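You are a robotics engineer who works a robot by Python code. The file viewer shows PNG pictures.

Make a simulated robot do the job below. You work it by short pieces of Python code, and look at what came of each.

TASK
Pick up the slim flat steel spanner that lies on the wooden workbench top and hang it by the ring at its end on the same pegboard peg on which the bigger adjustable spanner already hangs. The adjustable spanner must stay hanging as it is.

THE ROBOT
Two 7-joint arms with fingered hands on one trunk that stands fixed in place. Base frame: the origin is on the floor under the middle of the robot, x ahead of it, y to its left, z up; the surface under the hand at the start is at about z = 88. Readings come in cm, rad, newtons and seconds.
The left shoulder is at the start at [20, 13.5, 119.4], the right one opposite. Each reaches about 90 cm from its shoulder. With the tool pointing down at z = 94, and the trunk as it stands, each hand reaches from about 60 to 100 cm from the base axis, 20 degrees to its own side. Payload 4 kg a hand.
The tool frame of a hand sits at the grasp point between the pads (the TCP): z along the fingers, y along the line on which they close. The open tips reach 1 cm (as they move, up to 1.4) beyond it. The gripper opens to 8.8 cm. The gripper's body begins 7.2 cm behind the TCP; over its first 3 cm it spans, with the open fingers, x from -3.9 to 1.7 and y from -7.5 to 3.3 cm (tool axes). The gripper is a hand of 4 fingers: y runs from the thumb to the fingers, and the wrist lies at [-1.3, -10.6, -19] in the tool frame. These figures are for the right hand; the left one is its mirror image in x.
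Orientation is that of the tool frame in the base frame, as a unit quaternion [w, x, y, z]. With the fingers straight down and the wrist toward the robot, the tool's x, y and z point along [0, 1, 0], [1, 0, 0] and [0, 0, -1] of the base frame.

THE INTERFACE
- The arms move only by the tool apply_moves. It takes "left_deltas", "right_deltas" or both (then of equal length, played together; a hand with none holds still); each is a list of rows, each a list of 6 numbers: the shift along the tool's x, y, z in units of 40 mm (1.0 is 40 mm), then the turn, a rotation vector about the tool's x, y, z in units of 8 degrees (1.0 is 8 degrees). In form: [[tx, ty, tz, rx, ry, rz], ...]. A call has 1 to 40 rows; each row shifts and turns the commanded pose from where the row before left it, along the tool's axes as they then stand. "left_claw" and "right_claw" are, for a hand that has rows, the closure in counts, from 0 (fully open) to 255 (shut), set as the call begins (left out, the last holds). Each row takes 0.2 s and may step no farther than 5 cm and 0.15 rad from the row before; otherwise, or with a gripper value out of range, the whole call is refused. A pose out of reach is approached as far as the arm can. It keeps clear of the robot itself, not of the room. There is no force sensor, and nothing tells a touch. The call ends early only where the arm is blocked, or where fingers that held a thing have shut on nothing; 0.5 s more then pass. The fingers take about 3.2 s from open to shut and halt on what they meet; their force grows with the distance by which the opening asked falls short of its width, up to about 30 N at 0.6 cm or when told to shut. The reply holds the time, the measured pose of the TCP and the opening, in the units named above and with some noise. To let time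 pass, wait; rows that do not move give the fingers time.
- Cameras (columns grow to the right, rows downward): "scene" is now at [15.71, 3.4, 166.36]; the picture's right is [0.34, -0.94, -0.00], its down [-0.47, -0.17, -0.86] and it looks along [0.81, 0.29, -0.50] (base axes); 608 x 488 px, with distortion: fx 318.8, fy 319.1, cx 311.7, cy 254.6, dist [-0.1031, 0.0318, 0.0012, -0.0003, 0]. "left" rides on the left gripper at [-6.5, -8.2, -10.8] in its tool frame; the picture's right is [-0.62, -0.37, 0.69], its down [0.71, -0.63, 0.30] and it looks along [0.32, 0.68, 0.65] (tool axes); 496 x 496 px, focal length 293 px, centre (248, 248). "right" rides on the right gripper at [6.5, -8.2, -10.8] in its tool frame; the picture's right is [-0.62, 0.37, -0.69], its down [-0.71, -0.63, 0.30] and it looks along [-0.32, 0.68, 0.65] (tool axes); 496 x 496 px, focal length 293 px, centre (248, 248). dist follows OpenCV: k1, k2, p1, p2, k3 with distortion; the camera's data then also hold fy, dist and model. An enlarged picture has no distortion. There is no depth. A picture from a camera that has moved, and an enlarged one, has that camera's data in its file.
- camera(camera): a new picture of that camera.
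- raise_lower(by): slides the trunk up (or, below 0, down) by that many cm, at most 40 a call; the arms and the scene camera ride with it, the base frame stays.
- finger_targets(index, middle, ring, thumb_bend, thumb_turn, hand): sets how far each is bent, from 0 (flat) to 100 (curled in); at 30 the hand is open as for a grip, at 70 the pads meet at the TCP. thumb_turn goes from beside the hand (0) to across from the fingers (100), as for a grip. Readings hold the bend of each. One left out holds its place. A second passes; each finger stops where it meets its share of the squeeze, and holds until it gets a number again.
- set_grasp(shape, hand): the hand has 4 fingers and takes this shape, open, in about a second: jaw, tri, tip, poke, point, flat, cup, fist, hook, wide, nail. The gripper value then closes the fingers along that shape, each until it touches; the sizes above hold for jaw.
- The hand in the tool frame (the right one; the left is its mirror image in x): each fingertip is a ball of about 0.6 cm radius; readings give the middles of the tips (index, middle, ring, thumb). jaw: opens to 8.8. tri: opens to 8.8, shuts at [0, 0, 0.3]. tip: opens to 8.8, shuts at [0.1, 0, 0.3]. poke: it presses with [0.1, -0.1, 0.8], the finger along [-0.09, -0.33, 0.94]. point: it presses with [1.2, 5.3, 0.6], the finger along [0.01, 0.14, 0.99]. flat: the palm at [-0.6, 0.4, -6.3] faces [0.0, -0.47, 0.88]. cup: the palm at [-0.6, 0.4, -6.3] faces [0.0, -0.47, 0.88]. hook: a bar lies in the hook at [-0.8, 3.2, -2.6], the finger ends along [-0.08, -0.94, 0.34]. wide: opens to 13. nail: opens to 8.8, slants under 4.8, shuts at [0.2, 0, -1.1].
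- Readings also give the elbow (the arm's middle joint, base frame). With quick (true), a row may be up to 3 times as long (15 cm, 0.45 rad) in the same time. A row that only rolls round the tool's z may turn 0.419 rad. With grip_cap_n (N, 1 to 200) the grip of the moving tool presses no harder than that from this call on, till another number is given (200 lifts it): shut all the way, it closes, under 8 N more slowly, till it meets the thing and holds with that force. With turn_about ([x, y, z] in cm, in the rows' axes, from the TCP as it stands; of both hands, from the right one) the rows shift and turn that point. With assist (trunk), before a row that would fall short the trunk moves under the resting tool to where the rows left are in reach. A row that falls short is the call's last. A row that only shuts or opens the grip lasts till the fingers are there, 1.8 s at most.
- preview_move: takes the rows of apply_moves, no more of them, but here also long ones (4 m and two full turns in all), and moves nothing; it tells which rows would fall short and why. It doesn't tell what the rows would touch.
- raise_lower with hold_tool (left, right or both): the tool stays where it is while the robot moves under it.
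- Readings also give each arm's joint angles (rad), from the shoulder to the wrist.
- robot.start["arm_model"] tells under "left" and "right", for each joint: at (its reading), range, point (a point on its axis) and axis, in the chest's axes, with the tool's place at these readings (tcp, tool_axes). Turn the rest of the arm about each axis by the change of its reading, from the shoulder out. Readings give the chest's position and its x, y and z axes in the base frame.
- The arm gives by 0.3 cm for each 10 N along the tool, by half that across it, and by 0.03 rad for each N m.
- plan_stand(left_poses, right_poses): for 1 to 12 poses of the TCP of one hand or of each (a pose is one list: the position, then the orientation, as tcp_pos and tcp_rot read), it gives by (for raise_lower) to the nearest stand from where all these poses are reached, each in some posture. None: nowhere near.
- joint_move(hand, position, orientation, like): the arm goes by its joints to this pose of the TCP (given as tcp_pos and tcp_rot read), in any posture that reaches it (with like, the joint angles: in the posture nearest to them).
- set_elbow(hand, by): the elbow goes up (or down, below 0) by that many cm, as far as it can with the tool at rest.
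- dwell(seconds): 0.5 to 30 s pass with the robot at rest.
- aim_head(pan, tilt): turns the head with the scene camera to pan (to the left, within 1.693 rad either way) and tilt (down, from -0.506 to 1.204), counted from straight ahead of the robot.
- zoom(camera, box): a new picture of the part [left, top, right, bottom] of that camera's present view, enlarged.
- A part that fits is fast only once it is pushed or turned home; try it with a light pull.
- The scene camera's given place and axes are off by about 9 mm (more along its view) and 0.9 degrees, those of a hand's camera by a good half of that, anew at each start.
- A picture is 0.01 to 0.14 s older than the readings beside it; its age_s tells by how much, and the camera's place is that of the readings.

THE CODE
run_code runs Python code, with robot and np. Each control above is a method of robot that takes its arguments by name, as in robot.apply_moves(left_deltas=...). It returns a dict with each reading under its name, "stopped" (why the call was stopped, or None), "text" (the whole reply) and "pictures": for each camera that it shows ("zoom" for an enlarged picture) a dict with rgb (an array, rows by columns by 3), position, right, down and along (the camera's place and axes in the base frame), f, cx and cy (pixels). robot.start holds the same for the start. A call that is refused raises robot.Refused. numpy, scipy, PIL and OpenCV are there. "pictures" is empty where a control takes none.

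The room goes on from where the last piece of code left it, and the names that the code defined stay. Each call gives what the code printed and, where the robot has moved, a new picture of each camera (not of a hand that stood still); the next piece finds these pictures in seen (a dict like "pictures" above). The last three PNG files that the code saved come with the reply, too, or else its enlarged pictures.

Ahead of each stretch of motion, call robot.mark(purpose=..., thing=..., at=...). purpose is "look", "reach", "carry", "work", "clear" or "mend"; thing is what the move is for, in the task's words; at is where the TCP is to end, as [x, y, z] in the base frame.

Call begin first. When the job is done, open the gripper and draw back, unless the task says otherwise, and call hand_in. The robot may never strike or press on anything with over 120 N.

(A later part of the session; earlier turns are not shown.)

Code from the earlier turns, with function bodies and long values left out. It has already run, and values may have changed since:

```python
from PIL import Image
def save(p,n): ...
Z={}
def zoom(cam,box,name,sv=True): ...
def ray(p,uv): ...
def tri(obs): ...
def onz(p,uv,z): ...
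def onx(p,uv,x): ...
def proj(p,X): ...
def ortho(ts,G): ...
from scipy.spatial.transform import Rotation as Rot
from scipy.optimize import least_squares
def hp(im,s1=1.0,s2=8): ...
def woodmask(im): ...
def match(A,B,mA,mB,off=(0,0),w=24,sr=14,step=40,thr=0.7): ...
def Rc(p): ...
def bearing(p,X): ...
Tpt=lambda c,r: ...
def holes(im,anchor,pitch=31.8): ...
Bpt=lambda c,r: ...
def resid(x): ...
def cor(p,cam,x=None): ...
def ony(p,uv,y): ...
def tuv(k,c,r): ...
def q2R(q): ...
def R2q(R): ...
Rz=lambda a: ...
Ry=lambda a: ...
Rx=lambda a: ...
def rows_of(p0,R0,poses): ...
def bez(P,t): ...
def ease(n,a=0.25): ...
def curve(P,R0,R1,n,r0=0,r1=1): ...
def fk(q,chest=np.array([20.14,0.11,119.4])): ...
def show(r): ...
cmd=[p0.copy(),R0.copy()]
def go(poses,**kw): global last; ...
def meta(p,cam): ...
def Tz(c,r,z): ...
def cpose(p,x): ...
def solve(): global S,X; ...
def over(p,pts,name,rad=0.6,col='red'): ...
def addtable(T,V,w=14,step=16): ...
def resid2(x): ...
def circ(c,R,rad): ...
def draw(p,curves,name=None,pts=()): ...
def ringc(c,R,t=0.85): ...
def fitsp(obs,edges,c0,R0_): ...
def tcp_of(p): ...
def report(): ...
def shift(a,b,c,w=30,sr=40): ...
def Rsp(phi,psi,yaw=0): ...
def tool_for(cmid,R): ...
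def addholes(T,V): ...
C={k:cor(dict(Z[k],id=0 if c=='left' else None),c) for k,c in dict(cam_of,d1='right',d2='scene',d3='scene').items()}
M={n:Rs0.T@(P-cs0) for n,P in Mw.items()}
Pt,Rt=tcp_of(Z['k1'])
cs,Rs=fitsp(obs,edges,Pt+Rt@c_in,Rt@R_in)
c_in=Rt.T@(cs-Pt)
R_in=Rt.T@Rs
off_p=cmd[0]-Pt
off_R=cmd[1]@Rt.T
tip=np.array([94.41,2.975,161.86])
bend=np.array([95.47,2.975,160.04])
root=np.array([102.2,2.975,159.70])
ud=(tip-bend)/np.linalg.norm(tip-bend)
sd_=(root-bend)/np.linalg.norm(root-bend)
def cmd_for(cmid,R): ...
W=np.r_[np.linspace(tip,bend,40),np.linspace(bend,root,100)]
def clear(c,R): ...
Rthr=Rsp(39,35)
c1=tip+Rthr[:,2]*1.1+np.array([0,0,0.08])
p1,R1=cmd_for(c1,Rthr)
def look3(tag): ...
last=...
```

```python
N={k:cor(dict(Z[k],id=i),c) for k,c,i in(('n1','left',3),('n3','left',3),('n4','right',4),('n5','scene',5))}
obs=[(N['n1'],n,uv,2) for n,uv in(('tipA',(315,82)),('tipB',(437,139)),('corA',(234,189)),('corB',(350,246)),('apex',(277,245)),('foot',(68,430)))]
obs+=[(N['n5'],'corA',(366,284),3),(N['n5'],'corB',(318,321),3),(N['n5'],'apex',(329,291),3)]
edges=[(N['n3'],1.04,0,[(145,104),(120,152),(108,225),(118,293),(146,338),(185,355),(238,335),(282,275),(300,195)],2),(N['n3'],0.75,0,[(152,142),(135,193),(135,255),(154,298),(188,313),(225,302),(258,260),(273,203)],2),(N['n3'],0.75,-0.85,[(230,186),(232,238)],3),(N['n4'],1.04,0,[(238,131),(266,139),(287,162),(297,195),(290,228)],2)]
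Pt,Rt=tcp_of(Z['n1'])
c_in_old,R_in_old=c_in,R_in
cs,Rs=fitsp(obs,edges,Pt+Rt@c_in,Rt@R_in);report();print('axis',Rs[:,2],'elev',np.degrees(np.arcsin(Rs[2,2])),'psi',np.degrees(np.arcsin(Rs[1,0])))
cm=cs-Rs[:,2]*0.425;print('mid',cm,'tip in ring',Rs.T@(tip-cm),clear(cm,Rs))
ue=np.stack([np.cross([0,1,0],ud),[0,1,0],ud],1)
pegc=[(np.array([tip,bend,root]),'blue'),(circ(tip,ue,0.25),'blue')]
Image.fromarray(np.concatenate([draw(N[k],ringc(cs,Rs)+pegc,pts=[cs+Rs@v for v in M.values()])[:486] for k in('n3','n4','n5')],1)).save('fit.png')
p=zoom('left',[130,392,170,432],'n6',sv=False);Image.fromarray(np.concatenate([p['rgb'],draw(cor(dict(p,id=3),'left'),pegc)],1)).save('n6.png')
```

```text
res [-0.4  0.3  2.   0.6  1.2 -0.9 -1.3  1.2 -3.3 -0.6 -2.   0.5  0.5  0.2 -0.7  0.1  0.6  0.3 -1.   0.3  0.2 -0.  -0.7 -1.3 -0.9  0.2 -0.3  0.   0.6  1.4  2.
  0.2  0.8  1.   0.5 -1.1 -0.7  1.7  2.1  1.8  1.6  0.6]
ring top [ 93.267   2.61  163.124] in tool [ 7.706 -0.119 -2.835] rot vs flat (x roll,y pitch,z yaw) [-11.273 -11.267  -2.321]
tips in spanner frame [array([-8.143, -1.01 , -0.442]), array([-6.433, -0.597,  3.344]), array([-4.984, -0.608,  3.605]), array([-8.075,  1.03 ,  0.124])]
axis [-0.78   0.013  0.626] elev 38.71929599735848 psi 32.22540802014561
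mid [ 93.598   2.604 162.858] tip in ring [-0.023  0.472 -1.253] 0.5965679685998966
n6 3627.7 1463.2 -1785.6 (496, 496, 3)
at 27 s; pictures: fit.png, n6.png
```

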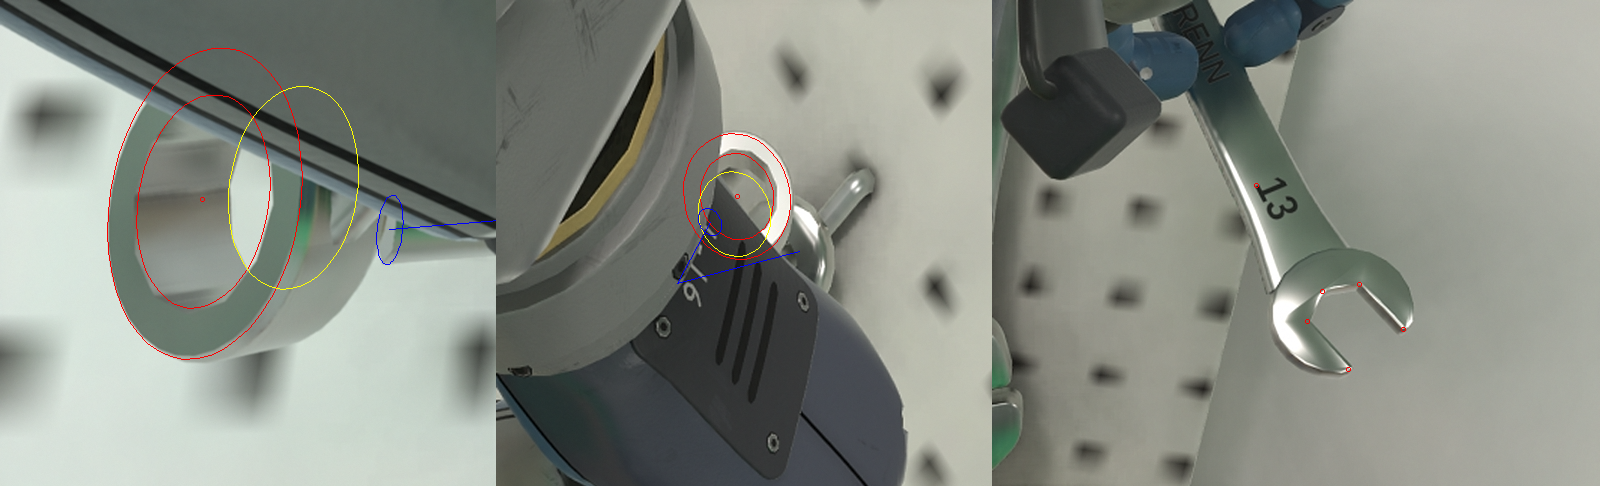

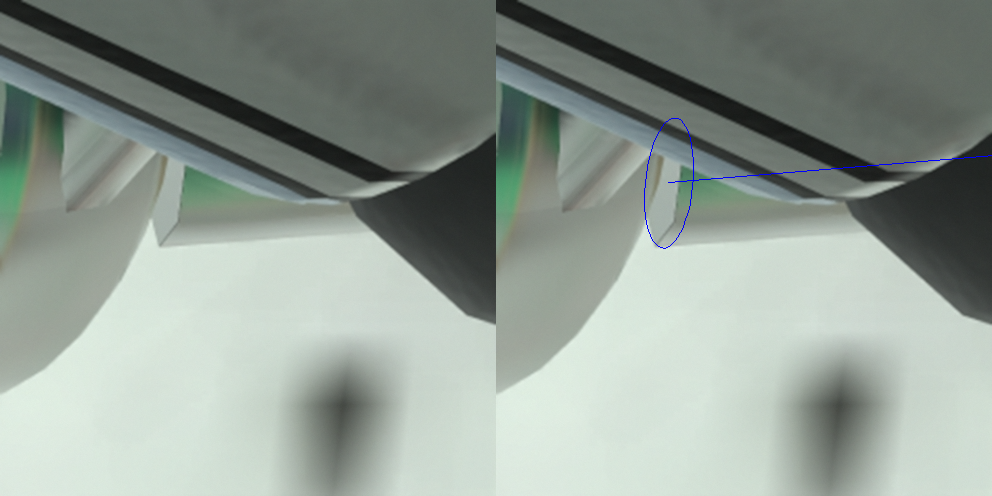

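```python
c_in=Rt.T@(cs-Pt);R_in=Rt.T@Rs;off_p=cmd[0]-Pt;off_R=cmd[1]@Rt.T;Rthr=Rs.copy();n_=Rthr[:,2]
c2=tip+n_*0.45+ud*0.2
pin=cmd_for(tip-ud*1.0,Rthr)[0]
robot.mark(purpose='carry',thing='slim flat steel spanner',at=[float(v) for v in pin])
r=go([cmd_for(bez([cm,tip+n_*1.0,c2],t),Rthr) for t in ease(5)])
def zoom(cam,box,name,sv=True):
    p=robot.zoom(camera=cam,box=box)['pictures']['zoom']; Z[name]=p
    if sv: save(p,name+'.png')
    return p
def look3(tag):
    zoom('left',[285,160,410,285],tag+'1',sv=False);zoom('left',[85,372,160,447],tag+'3',sv=False);zoom('right',[195,8,250,63],tag+'4',sv=False)
    P_,R_=tcp_of(Z[tag+'1']);c,R=P_+R_@c_in,R_@R_in
    print('tcp',P_,'off',cmd[0]-P_,'ring mid',c-R[:,2]*0.425,'tip in ring frame',R.T@(tip-c+R[:,2]*0.425),'clear',clear(c-R[:,2]*0.425,R))
    print('shift',shift(Z['n1'],Z[tag+'1'],(90,386),45),shift(Z['n1'],Z[tag+'1'],(350,246)),shift(Z['n3'],Z[tag+'3'],(190,320),45,70))
    cv=ringc(c,R)+pegc
    Image.fromarray(np.concatenate([np.concatenate([draw(cor(dict(Z[tag+'1'],id=3),'left'),[],pts=[c+R@v for v in M.values()]),draw(cor(dict(Z[tag+'3'],id=3),'left'),cv),draw(cor(dict(Z[tag+'4'],id=4),'right'),cv)],1),np.concatenate([Z[tag+k]['rgb'] for k in'134'],1)],0)).save(tag+'o.png')
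look3('p')
```

```text
None {'time': 28.5, 'left_tcp_pos': [90.46, -1.22, 156.56], 'left_tcp_rot': [0.072, 0.906, 0.291, 0.298], 'left_finger_gap': 0.6, 'left_shape': 'nail', 'left_bend': [74.0, 99.0, 100.0, 50.0, 100.0], 'left_fingertips': [[-0.25, 0.79, -0.99], [0.73, -0.33, -4.89], [2.1, -0.34, -5.43], [-0.17, -1.32, -1.16]], 'left_joint angles': [-0.227, 0.682, -0.328, 0.628, 0.799, 0.913, -1.243], 'left_elbow': [45.42, 9.03, 156.77], "left joints allow a turn about the tool's z of": [0.0, -1.745], 'trunk travel left (down, up)': [-76.9, 0.1], 'chest position': [20.19, -0.05, 131.3]}
err [-0.025 -0.042  0.031] [0.102 0.117 0.008]
tcp [ 90.264  -1.307 156.379] off [0.22  0.129 0.149] ring mid [ 93.918   3.062 162.217] tip in ring frame [-0.017 -0.082 -0.608] clear 0.3980783373860617
shift [0.038 0.049 0.996] [0.301 0.35  0.972] [-0.2   -0.778  0.84 ]
at 29 s; pictures: scene, left, po.png
```

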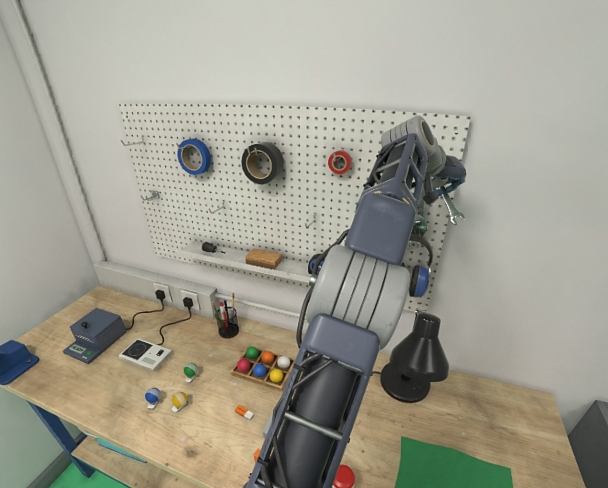

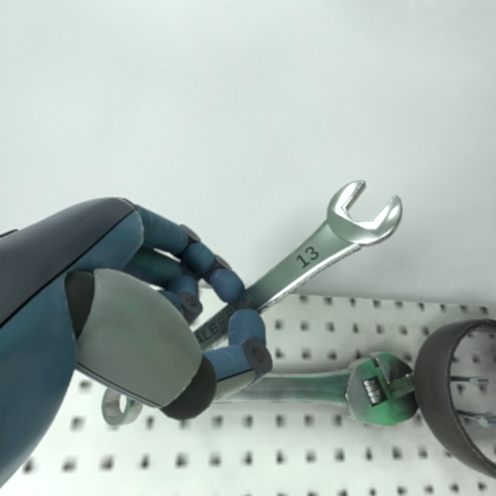

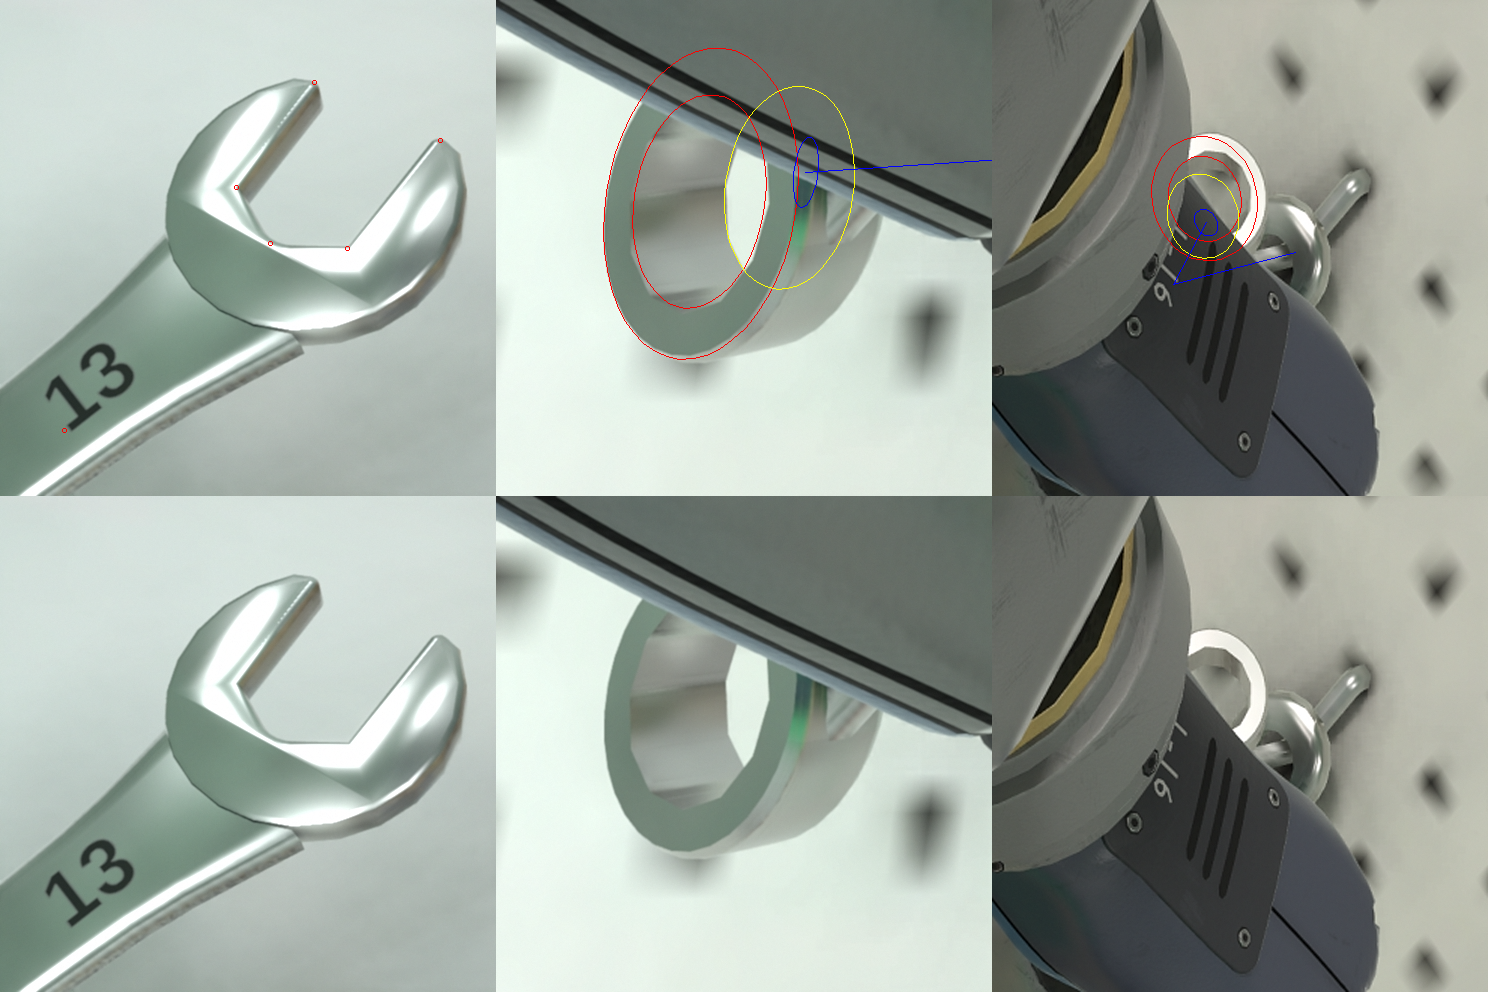

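```python
Pt,Rt=tcp_of(Z['p1']);off_p=cmd[0]-Pt
cm=Pt+Rt@c_in-n_*0.425
r=go([cmd_for(bez([cm,tip+ud*0.15,tip-ud*0.4,tip-ud*1.15],t),Rthr) for t in ease(8)])
look3('q')
```

```text
None {'time': 30.3, 'left_tcp_pos': [91.33, -1.46, 155.09], 'left_tcp_rot': [0.073, 0.906, 0.291, 0.298], 'left_finger_gap': 0.6, 'left_shape': 'nail', 'left_bend': [74.0, 99.0, 100.0, 50.0, 100.0], 'left_fingertips': [[-0.25, 0.79, -0.99], [0.73, -0.33, -4.89], [2.1, -0.34, -5.43], [-0.17, -1.32, -1.16]], 'left_joint angles': [-0.22, 0.714, -0.318, 0.618, 0.805, 0.894, -1.253], 'left_elbow': [46.01, 8.97, 156.57], "left joints allow a turn about the tool's z of": [0.0, -1.745], 'trunk travel left (down, up)': [-76.9, 0.1], 'chest position': [20.2, -0.05, 131.3]}
err [-0.224 -0.2   -0.085] [-0.002  0.084 -0.027]
tcp [ 91.436  -1.454 155.016] off [0.118 0.194 0.159] ring mid [ 95.105   2.906 160.85 ] tip in ring frame [ 0.325 -0.142  1.175] clear 0.15510095158663662
shift [1.628 1.21  0.986] [0.586 3.72  0.977] [-16.254   5.402   0.944]
at 30 s; pictures: scene, left, qo.png
```

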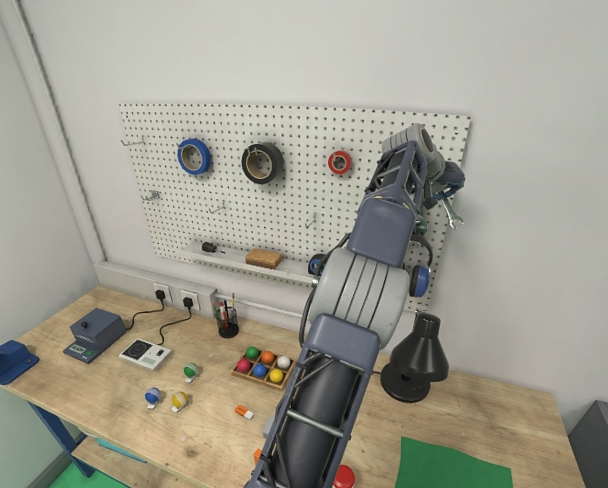

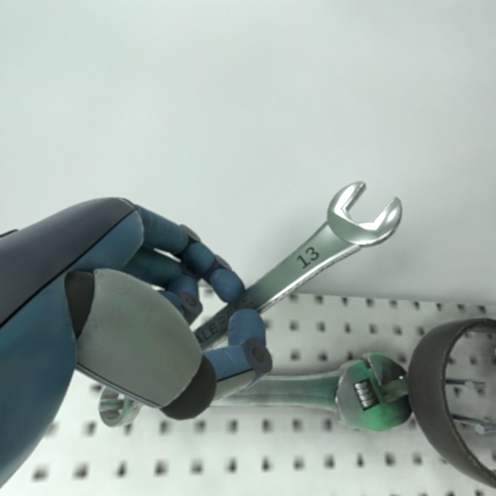

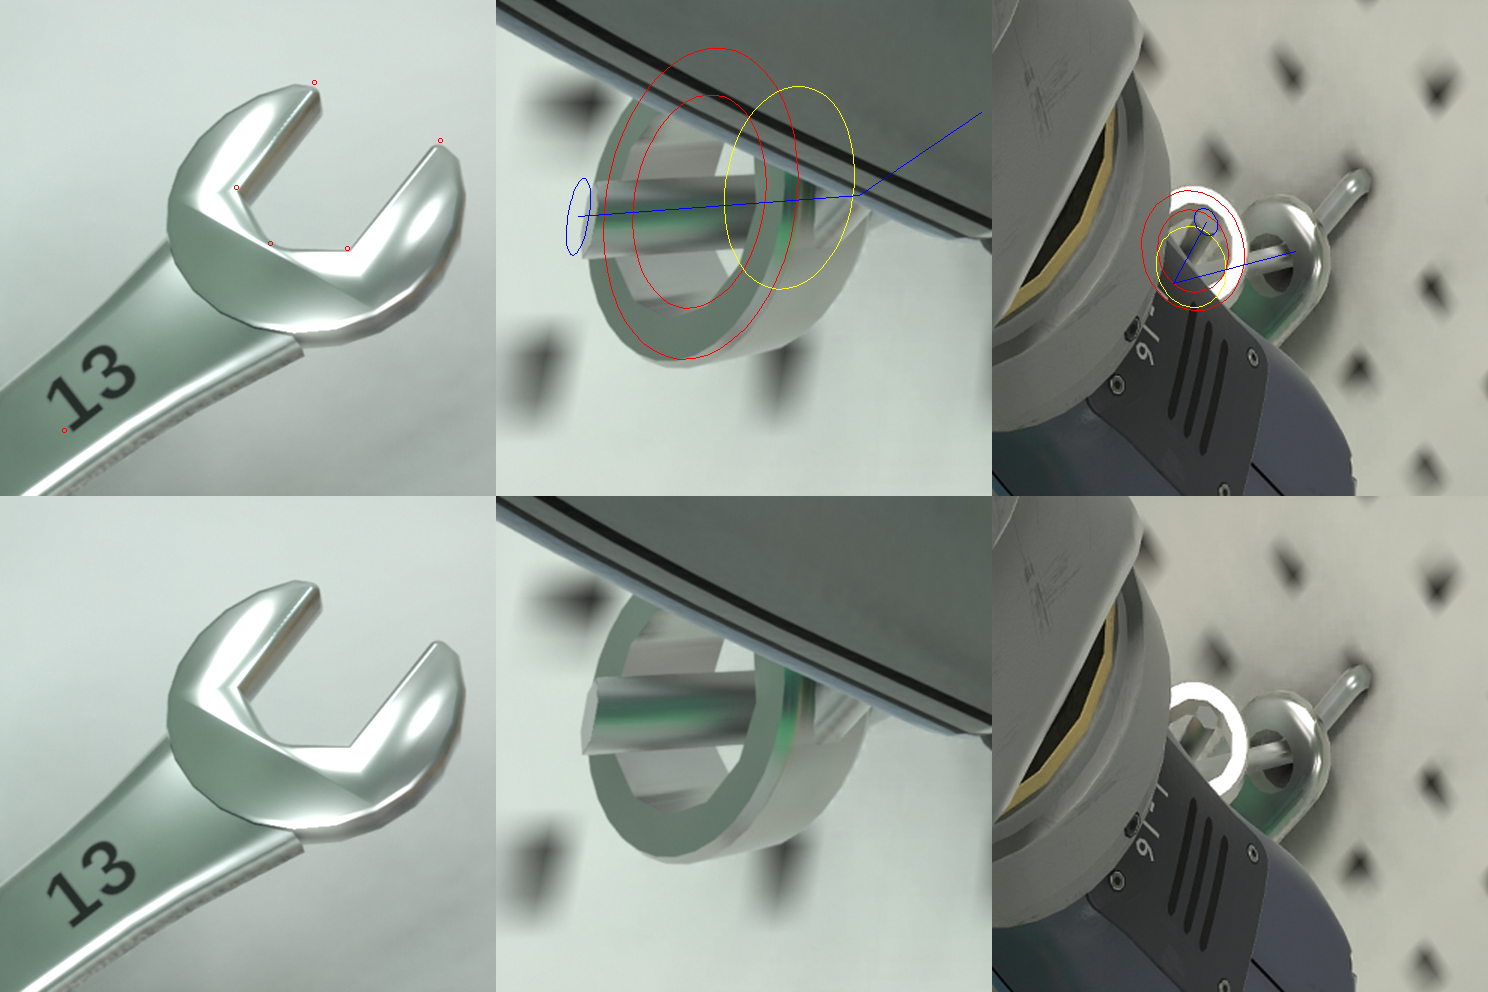

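```python
from scipy.optimize import minimize
uv_n={n:proj(N['n1'],cs+Rs@M[n]) for n in('foot','corB')};cs_n,Rs_n=cs.copy(),Rs.copy()
o,d=ray(N['n3'],(190,320));M['rb']=Rs.T@(o+d*((cs-o)@Rs[:,2])/(d@Rs[:,2])-cs)
def refit(tag,sft=None):
    global c_in,R_in,cs,Rs,Pt,Rt,off_p,off_R,cm
    a,b,c=sft or (shift(Z['n1'],Z[tag+'1'],(90,386),45),shift(Z['n1'],Z[tag+'1'],(350,246)),shift(Z['n3'],Z[tag+'3'],(190,320),45,70))
    p1,p3=cor(dict(Z[tag+'1'],id=3),'left'),cor(dict(Z[tag+'3'],id=3),'left')
    Pt,Rt=tcp_of(Z[tag+'1']);c0,R0_=Pt+Rt@c_in,Rt@R_in;g=np.array([-8.1,0,-0.4])
    def f(x):
        R=R0_@Rot.from_rotvec(x[3:]).as_matrix();cc=c0+R0_@g+x[:3]-R@g
        return np.r_[proj(p1,cc+R@M['foot'])-uv_n['foot']-a[:2],proj(p1,cc+R@M['corB'])-uv_n['corB']-b[:2],(proj(p3,cc+R@M['rb'])-(190,320)-c[:2])/1.5,x[:3]/0.04,x[3]/0.02]
    S_=least_squares(f,np.zeros(6));x=S_.x;print('refit',x[:3],np.degrees(x[3:]),S_.fun)
    Rs=R0_@Rot.from_rotvec(x[3:]).as_matrix();cs=c0+R0_@g+x[:3]-Rs@g
    c_in=Rt.T@(cs-Pt);R_in=Rt.T@Rs;off_p=cmd[0]-Pt;off_R=cmd[1]@Rt.T;cm=cs-Rs[:,2]*0.425
    print('mid',cm,'axis',Rs[:,2],'elev',np.degrees(np.arcsin(Rs[2,2])),'psi',np.degrees(np.arcsin(Rs[1,0])),'clear',clear(cm,Rs))
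refit('q')
def along(s_): return bend+(ud*(-s_) if s_<0 else sd_*s_)
plan=[]
for s_,phi,psi in((-0.8,37.5,32.3),(-0.55,36,32),(-0.3,33,31.5),(0,29,31),(0.3,25,30),(0.55,21.5,29),(0.8,18.5,27.5),(1.05,16,26),(1.2,14.5,25),(1.3,14,24.5)):
    R=Rsp(phi,psi);v=Rsp(phi,0)[:,0];ts=np.linspace(-.4,.4,81);cl=[clear(along(s_)+v*t,R) for t in ts];c=along(s_)+v*ts[int(np.argmax(cl))]
    plan.append((c,R));print(s_,c,round(max(cl),3))
path=[cmd_for(c,R) for c,R in plan]
t=robot.preview_move(left_deltas=rows_of(cmd[0],cmd[1],path))['text'];print(t)
if t.startswith('every'):
    robot.mark(purpose='carry',thing='slim flat steel spanner',at=[float(v) for v in path[-1][0]])
    r=go(path);look3('s')
```

```text
refit [ 0.     0.002 -0.001] [ 0.059 -1.034  0.109] [-0.09  -0.137  0.063  0.093  0.019  0.025  0.011  0.042 -0.023  0.051]
mid [ 94.986   2.923 160.934] axis [-0.788  0.003  0.616] elev 38.00194389442241 psi 32.3122103771855 clear 0.21021322867822229
-0.8 [ 95.067   2.975 160.731] 0.24
-0.55 [ 95.199   2.975 160.523] 0.231
-0.3 [ 95.357   2.975 160.358] 0.248
0 [ 95.552   2.975 160.189] 0.281
0.3 [ 95.791   2.975 160.07 ] 0.289
0.55 [ 96.019   2.975 160.012] 0.283
0.8 [ 96.269   2.975 160.   ] 0.316
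1.05 [ 96.519   2.975 159.987] 0.342
1.2 [ 96.668   2.975 159.979] 0.357
1.3 [ 96.768   2.975 159.974] 0.362
every row is in reach
left fingertips at the last pose, as now bent (base frame): [[95.0, -1.3, 153.3], [91.8, -0.2, 155.6], [91.8, 0.5, 156.9], [94.4, 0.6, 152.7]]
None {'time': 32.8, 'left_tcp_pos': [95.65, -0.44, 152.93], 'left_tcp_rot': [0.086, 0.833, 0.228, 0.497], 'left_finger_gap': 0.6, 'left_shape': 'nail', 'left_bend': [74.0, 99.0, 100.0, 50.0, 100.0], 'left_fingertips': [[-0.25, 0.79, -0.99], [0.73, -0.33, -4.89], [2.1, -0.34, -5.43], [-0.17, -1.32, -1.16]], 'left_joint angles': [-0.054, 0.646, 0.086, 1.0, 1.23, 0.375, -2.255], 'left_elbow': [44.75, 11.99, 157.92], "left joints allow a turn about the tool's z of": [0.524, -0.175], 'trunk travel left (down, up)': [-76.9, 0.1], 'chest position': [20.19, -0.05, 131.32]}
err [-0.284 -0.206  0.165] [-0.344 -0.258  0.214]
tcp [ 95.647  -0.456 152.738] off [0.287 0.222 0.027] ring mid [ 96.56    3.006 160.084] tip in ring frame [ 1.087 -0.54   2.511] clear 0.2634373729906472
shift [0.279 0.981 0.903] [-11.143 -24.218   0.608] [-6.527 -1.024  0.847]
at 33 s; pictures: scene, left, so.png
```

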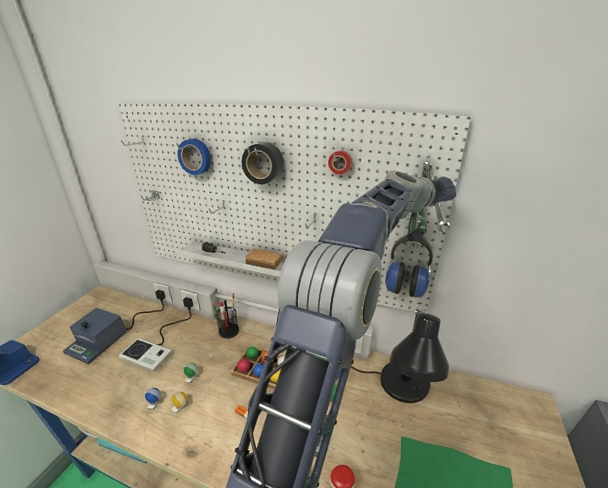

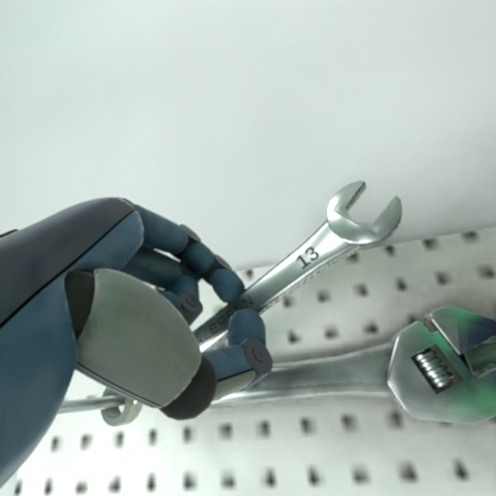

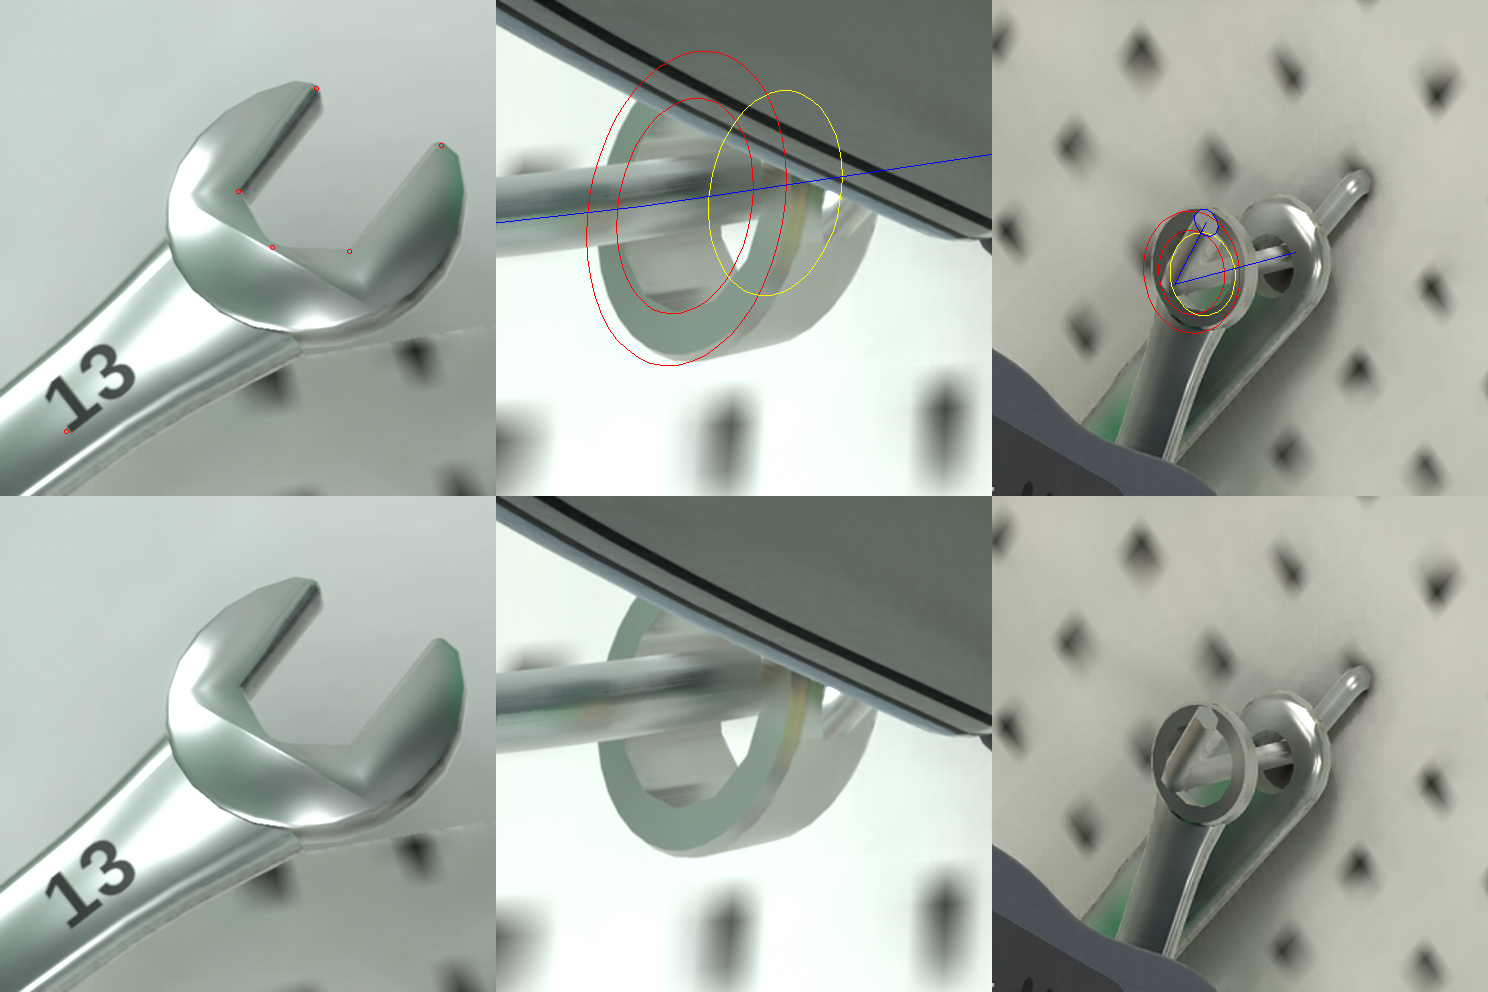

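```python
refit('s',(np.array([0.3,1.0]),np.array([0.3,2.0]),np.array([-5.5,-1.0])))
plan=[]
phi0=np.degrees(np.arcsin(Rs[2,2]));psi0=np.degrees(np.arcsin(Rs[1,0]));s0=(cm-bend)@sd_;e0=cm-along(s0)
for t in ease(14):
    R=Rsp(phi0+(0.5-phi0)*t,psi0*(1-t));c=along(s0+(2.9-s0)*t)+e0*max(0,1-4*t)+np.array([0,0,-0.38])*np.clip((t-0.7)/0.3,0,1)
    plan.append((c,R))
print([round(clear(c,R),2) for c,R in plan],plan[-1][0])
path=[cmd_for(c,R) for c,R in plan]
def ik(p,R,q0,chest):
    def f(q):
        P,Rq,_=fk(q,chest);return np.r_[(P-p)*10,Rot.from_matrix(Rq@R.T).as_rotvec()*300,(q-q0)]
    return least_squares(f,q0).x
q=np.array(last['left_joint angles']);ch=np.array(last['chest position'])
for p,R in path[1::3]: q=ik(p,R,q,ch);print(q,fk(q,ch)[2][5])
t=robot.preview_move(left_deltas=rows_of(cmd[0],cmd[1],path))['text'];print(t)
print('adj head',tri([(C['z2'],(250,401)),(C['c1'],(133,273))]))
```

```text
refit [ 0.005 -0.004  0.016] [ 0.081  0.78  -0.209] [-0.084 -0.117  0.152  0.051  0.022  0.054  0.133 -0.095  0.404  0.071]
mid [ 96.675   2.976 160.085] axis [-0.968  0.004  0.25 ] elev 14.493239063262633 psi 24.75362514151513 clear 0.2513681435587737
[np.float64(0.26), np.float64(0.28), np.float64(0.32), np.float64(0.37), np.float64(0.4), np.float64(0.41), np.float64(0.42), np.float64(0.43), np.float64(0.44), np.float64(0.35), np.float64(0.23), np.float64(0.14), np.float64(0.08), np.float64(0.06)] [ 98.366   2.975 159.514]
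[-0.055  0.664  0.075  0.974  1.211  0.386 -2.261] [ 77.041   8.193 159.129]
[-0.028  0.687  0.11   0.959  1.212  0.384 -2.414] [ 77.679   8.799 158.35 ]
[-0.007  0.715  0.135  0.931  1.199  0.38  -2.559] [ 78.402   9.389 157.676]
[ 0.012  0.744  0.161  0.906  1.187  0.365 -2.708] [ 79.121   9.886 156.864]
[ 0.02   0.756  0.173  0.895  1.183  0.355 -2.773] [ 79.424  10.069 156.481]
every row is in reach
left fingertips at the last pose, as now bent (base frame): [[98.4, 2.1, 151.3], [94.7, 2.5, 153.1], [94.4, 2.6, 154.6], [97.9, 4.1, 151.4]]
adj head (array([100.515,   3.047, 144.199]), array([0.067, 0.067]))
at 33 s; pictures: scene
```

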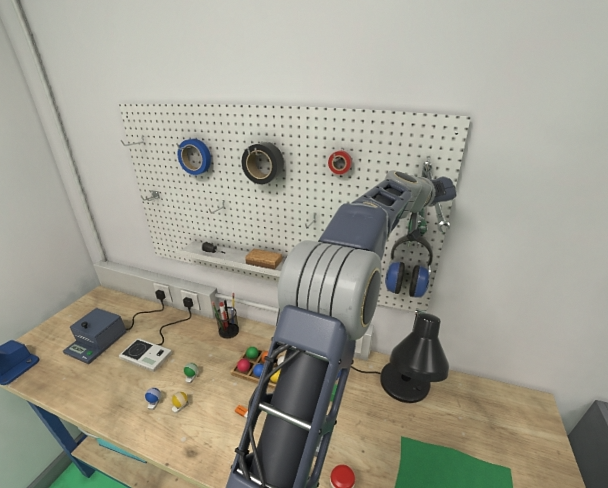

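```python
robot.mark(purpose='carry',thing='slim flat steel spanner',at=[float(v) for v in path[-1][0]])
r=go(path);look3('u');zoom('scene',[395,150,460,245],'u5')
```

```text
None {'time': 35.9, 'left_tcp_pos': [99.23, 2.97, 151.31], 'left_tcp_rot': [-0.058, 0.773, 0.08, 0.626], 'left_finger_gap': 0.6, 'left_shape': 'nail', 'left_bend': [74.0, 99.0, 100.0, 50.0, 100.0], 'left_fingertips': [[-0.25, 0.79, -0.99], [0.73, -0.33, -4.89], [2.1, -0.34, -5.43], [-0.17, -1.32, -1.16]], 'left_joint angles': [0.03, 0.742, 0.202, 0.922, 1.18, 0.335, -2.791], 'left_elbow': [47.02, 13.52, 155.69], "left joints allow a turn about the tool's z of": [0.524, 0.0], 'trunk travel left (down, up)': [-76.9, 0.1], 'chest position': [20.2, -0.05, 131.32]}
err [-0.21  -0.201 -0.095] [ 0.224 -0.047  0.098]
tcp [ 99.153   3.071 151.329] off [0.287 0.099 0.076] ring mid [ 98.373   3.018 159.465] tip in ring frame [ 2.357 -0.023  3.986] clear 0.011840263774302251
shift [0.69  2.082 0.862] [-0.044  1.868  0.486] [-4.882 -8.395  0.783]
at 36 s; pictures: scene, left, uo.png, u5.png
```

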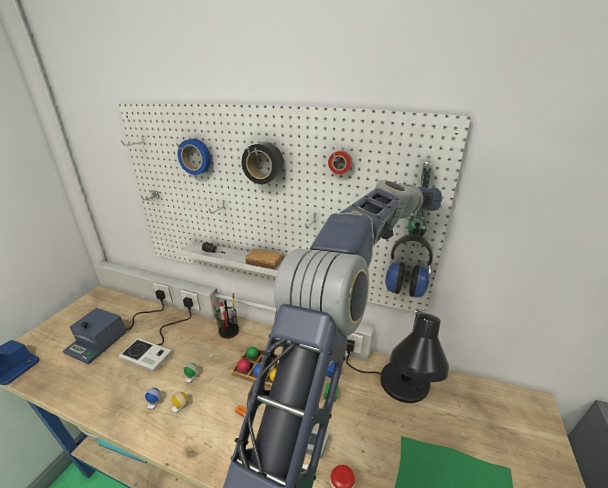

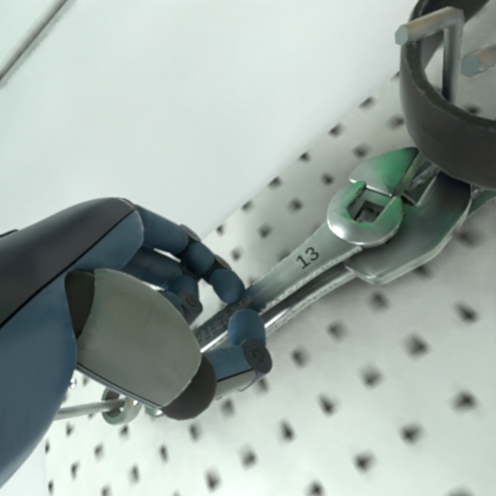

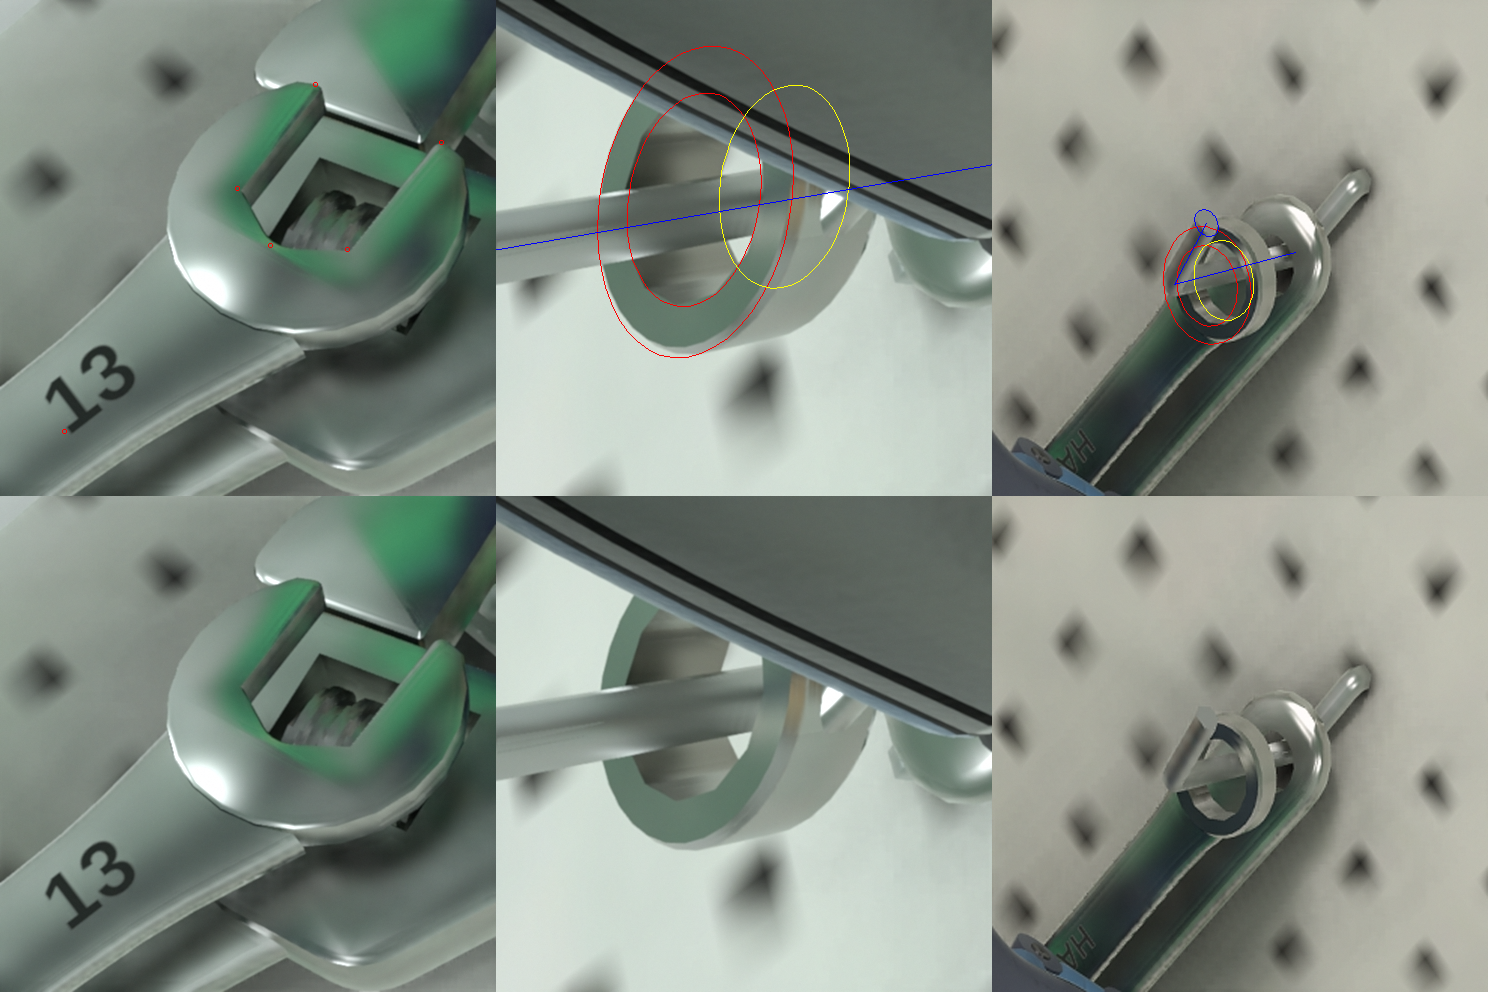

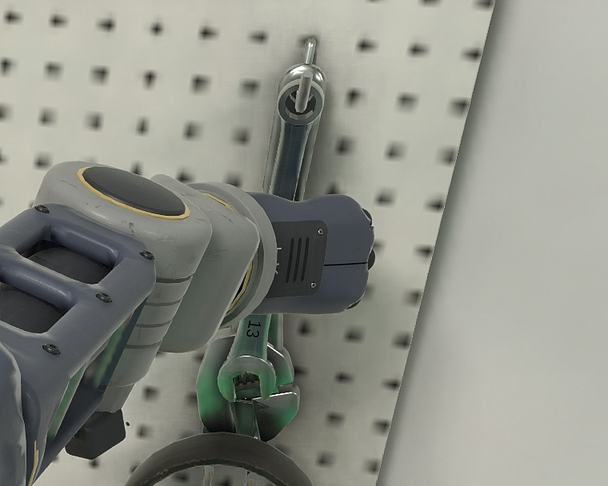

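```python
pb=cmd[0]+np.array([-16,3,3.0]);Rb=Ry(10)@cmd[1]
back=curve([cmd[0],cmd[0]+[-7,0,0.5],pb],cmd[1],Rb,12,0.12,1.0)
q=np.array(last['left_joint angles'])
for p,R in back[2::3]: q=ik(p,R,q,ch);print(q,fk(q,ch)[2][5])
t=robot.preview_move(left_deltas=rows_of(cmd[0],cmd[1],back))['text'];print(t)
robot.mark(purpose='clear',thing='slim flat steel spanner',at=[float(v) for v in pb])
r=go([(cmd[0],cmd[1])]*2,left_claw=160)
zoom('right',[160,10,260,110],'v4');zoom('left',[150,200,350,400],'v1')
```

```text
[ 0.085  0.67   0.278  1.053  1.251  0.305 -2.896] [ 77.084  10.153 156.889]
[ 0.123  0.504  0.277  1.27   1.269  0.32  -2.866] [ 72.364  10.819 158.974]
[ 0.145  0.337  0.234  1.443  1.22   0.383 -2.758] [ 67.285  12.153 161.475]
[ 0.156  0.254  0.207  1.516  1.177  0.431 -2.688] [ 64.61   13.069 162.88 ]
every row is in reach
left fingertips at the last pose, as now bent (base frame): [[82.4, 5.1, 154.4], [79.1, 5.5, 156.8], [79.0, 5.6, 158.3], [81.9, 7.1, 154.6]]
None {'time': 37.3, 'left_tcp_pos': [99.22, 2.97, 151.32], 'left_tcp_rot': [-0.058, 0.773, 0.08, 0.626], 'left_finger_gap': 3.39, 'left_shape': 'nail', 'left_bend': [64.0, 93.0, 95.0, 44.0, 100.0], 'left_fingertips': [[-0.08, 2.35, -1.11], [0.66, -0.32, -3.99], [2.07, -0.68, -4.72], [-0.04, -2.32, -1.2]], 'left_joint angles': [0.03, 0.742, 0.201, 0.922, 1.18, 0.337, -2.789], 'left_elbow': [47.02, 13.52, 155.69], "left joints allow a turn about the tool's z of": [0.524, 0.0], 'trunk travel left (down, up)': [-76.9, 0.1], 'chest position': [20.19, -0.05, 131.32]}
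err [-0.22  -0.201 -0.085] [ 0.224 -0.047  0.098]
at 37 s; pictures: scene, left, v4.png, v1.png
```

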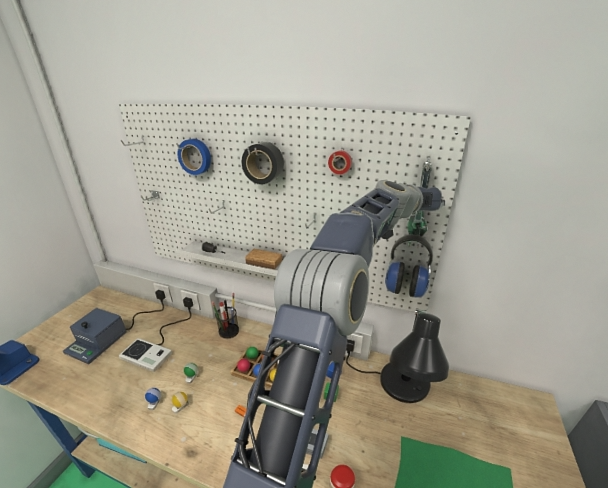

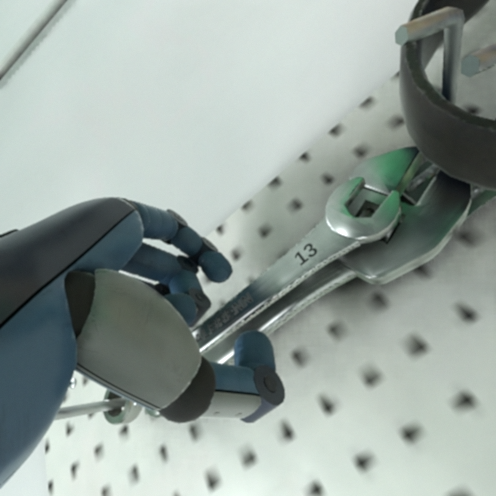

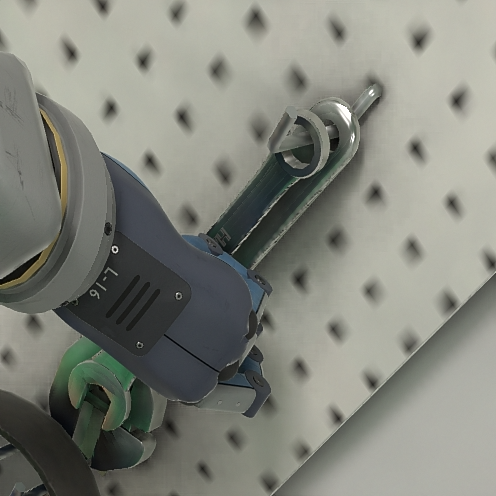

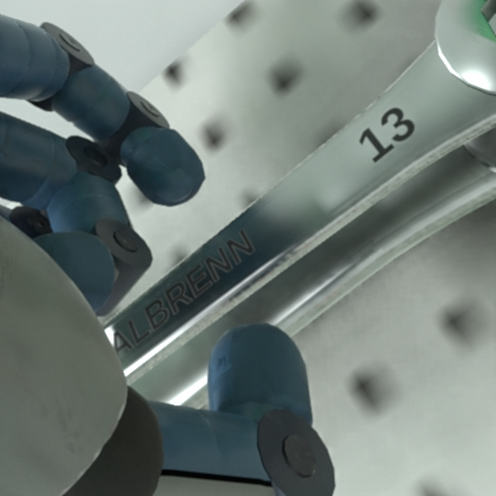

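```python
r=go(back,left_claw=0)
w0=zoom('right',[160,10,260,110],'w0',sv=False)
r=robot.dwell(seconds=1.5)
w1=zoom('right',[160,10,260,110],'w1')
print(shift(w0,w1,(300,145)),shift(w0,w1,(105,395)))
zoom('right',[195,8,250,63],'w4',sv=False);print('adjustable moved px',shift(Z['k4'],Z['w4'],(318,240),25,10))
zoom('left',[60,150,400,490],'w2');zoom('scene',[330,130,520,440],'w3')
```

```text
None {'time': 40.0, 'left_tcp_pos': [83.27, 6.07, 154.39], 'left_tcp_rot': [-0.065, 0.825, 0.075, 0.556], 'left_finger_gap': 8.26, 'left_shape': 'nail', 'left_bend': [31.0, 93.0, 95.0, 30.0, 97.0], 'left_fingertips': [[-0.01, 4.88, 0.15], [0.66, -0.32, -3.99], [2.07, -0.68, -4.72], [0.02, -5.01, 0.14]], 'left_joint angles': [0.147, 0.243, 0.199, 1.525, 1.183, 0.424, -2.693], 'left_elbow': [32.19, 14.58, 165.38], "left joints allow a turn about the tool's z of": [2.269, -0.175], 'trunk travel left (down, up)': [-76.9, 0.1], 'chest position': [20.17, -0.04, 131.29]}
err [-0.17  -0.101 -0.015] [0.233 0.    0.106]
[0.227 0.329 0.983] [0.315 0.393 0.946]
adjustable moved px [0.863 0.944 0.976]
at 42 s; pictures: scene, left, w1.png, w2.png, w3.png
```

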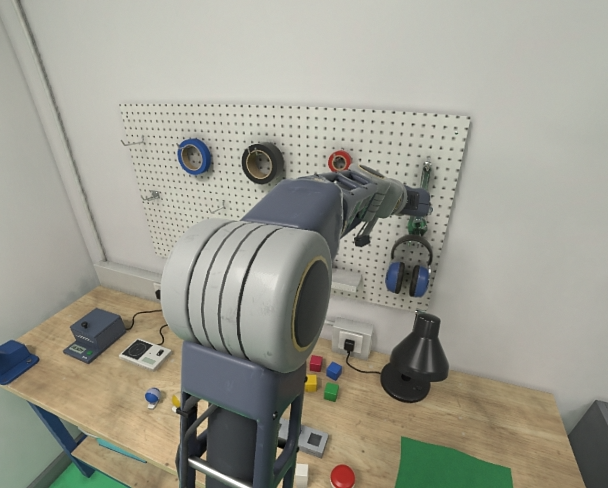

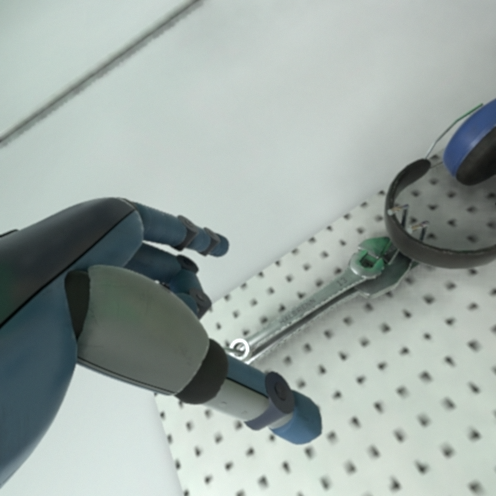

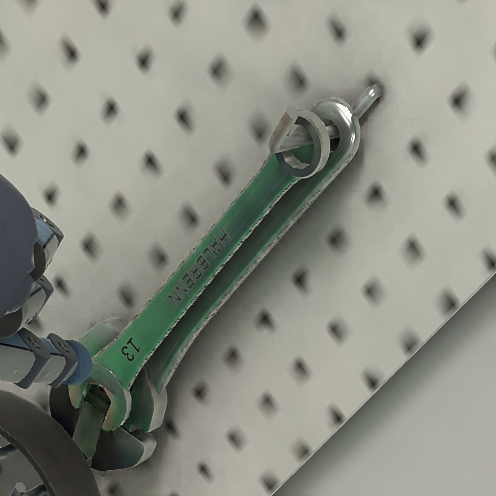

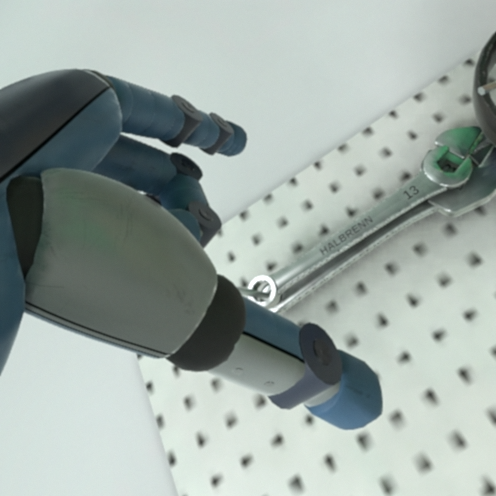

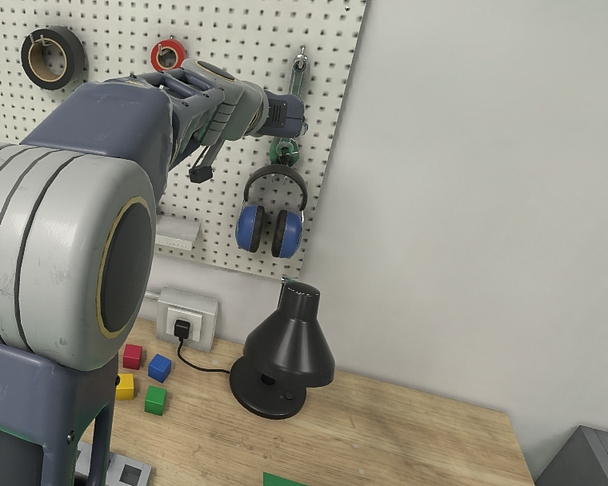

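Request:
hand_in()

```text
Handed in.
```

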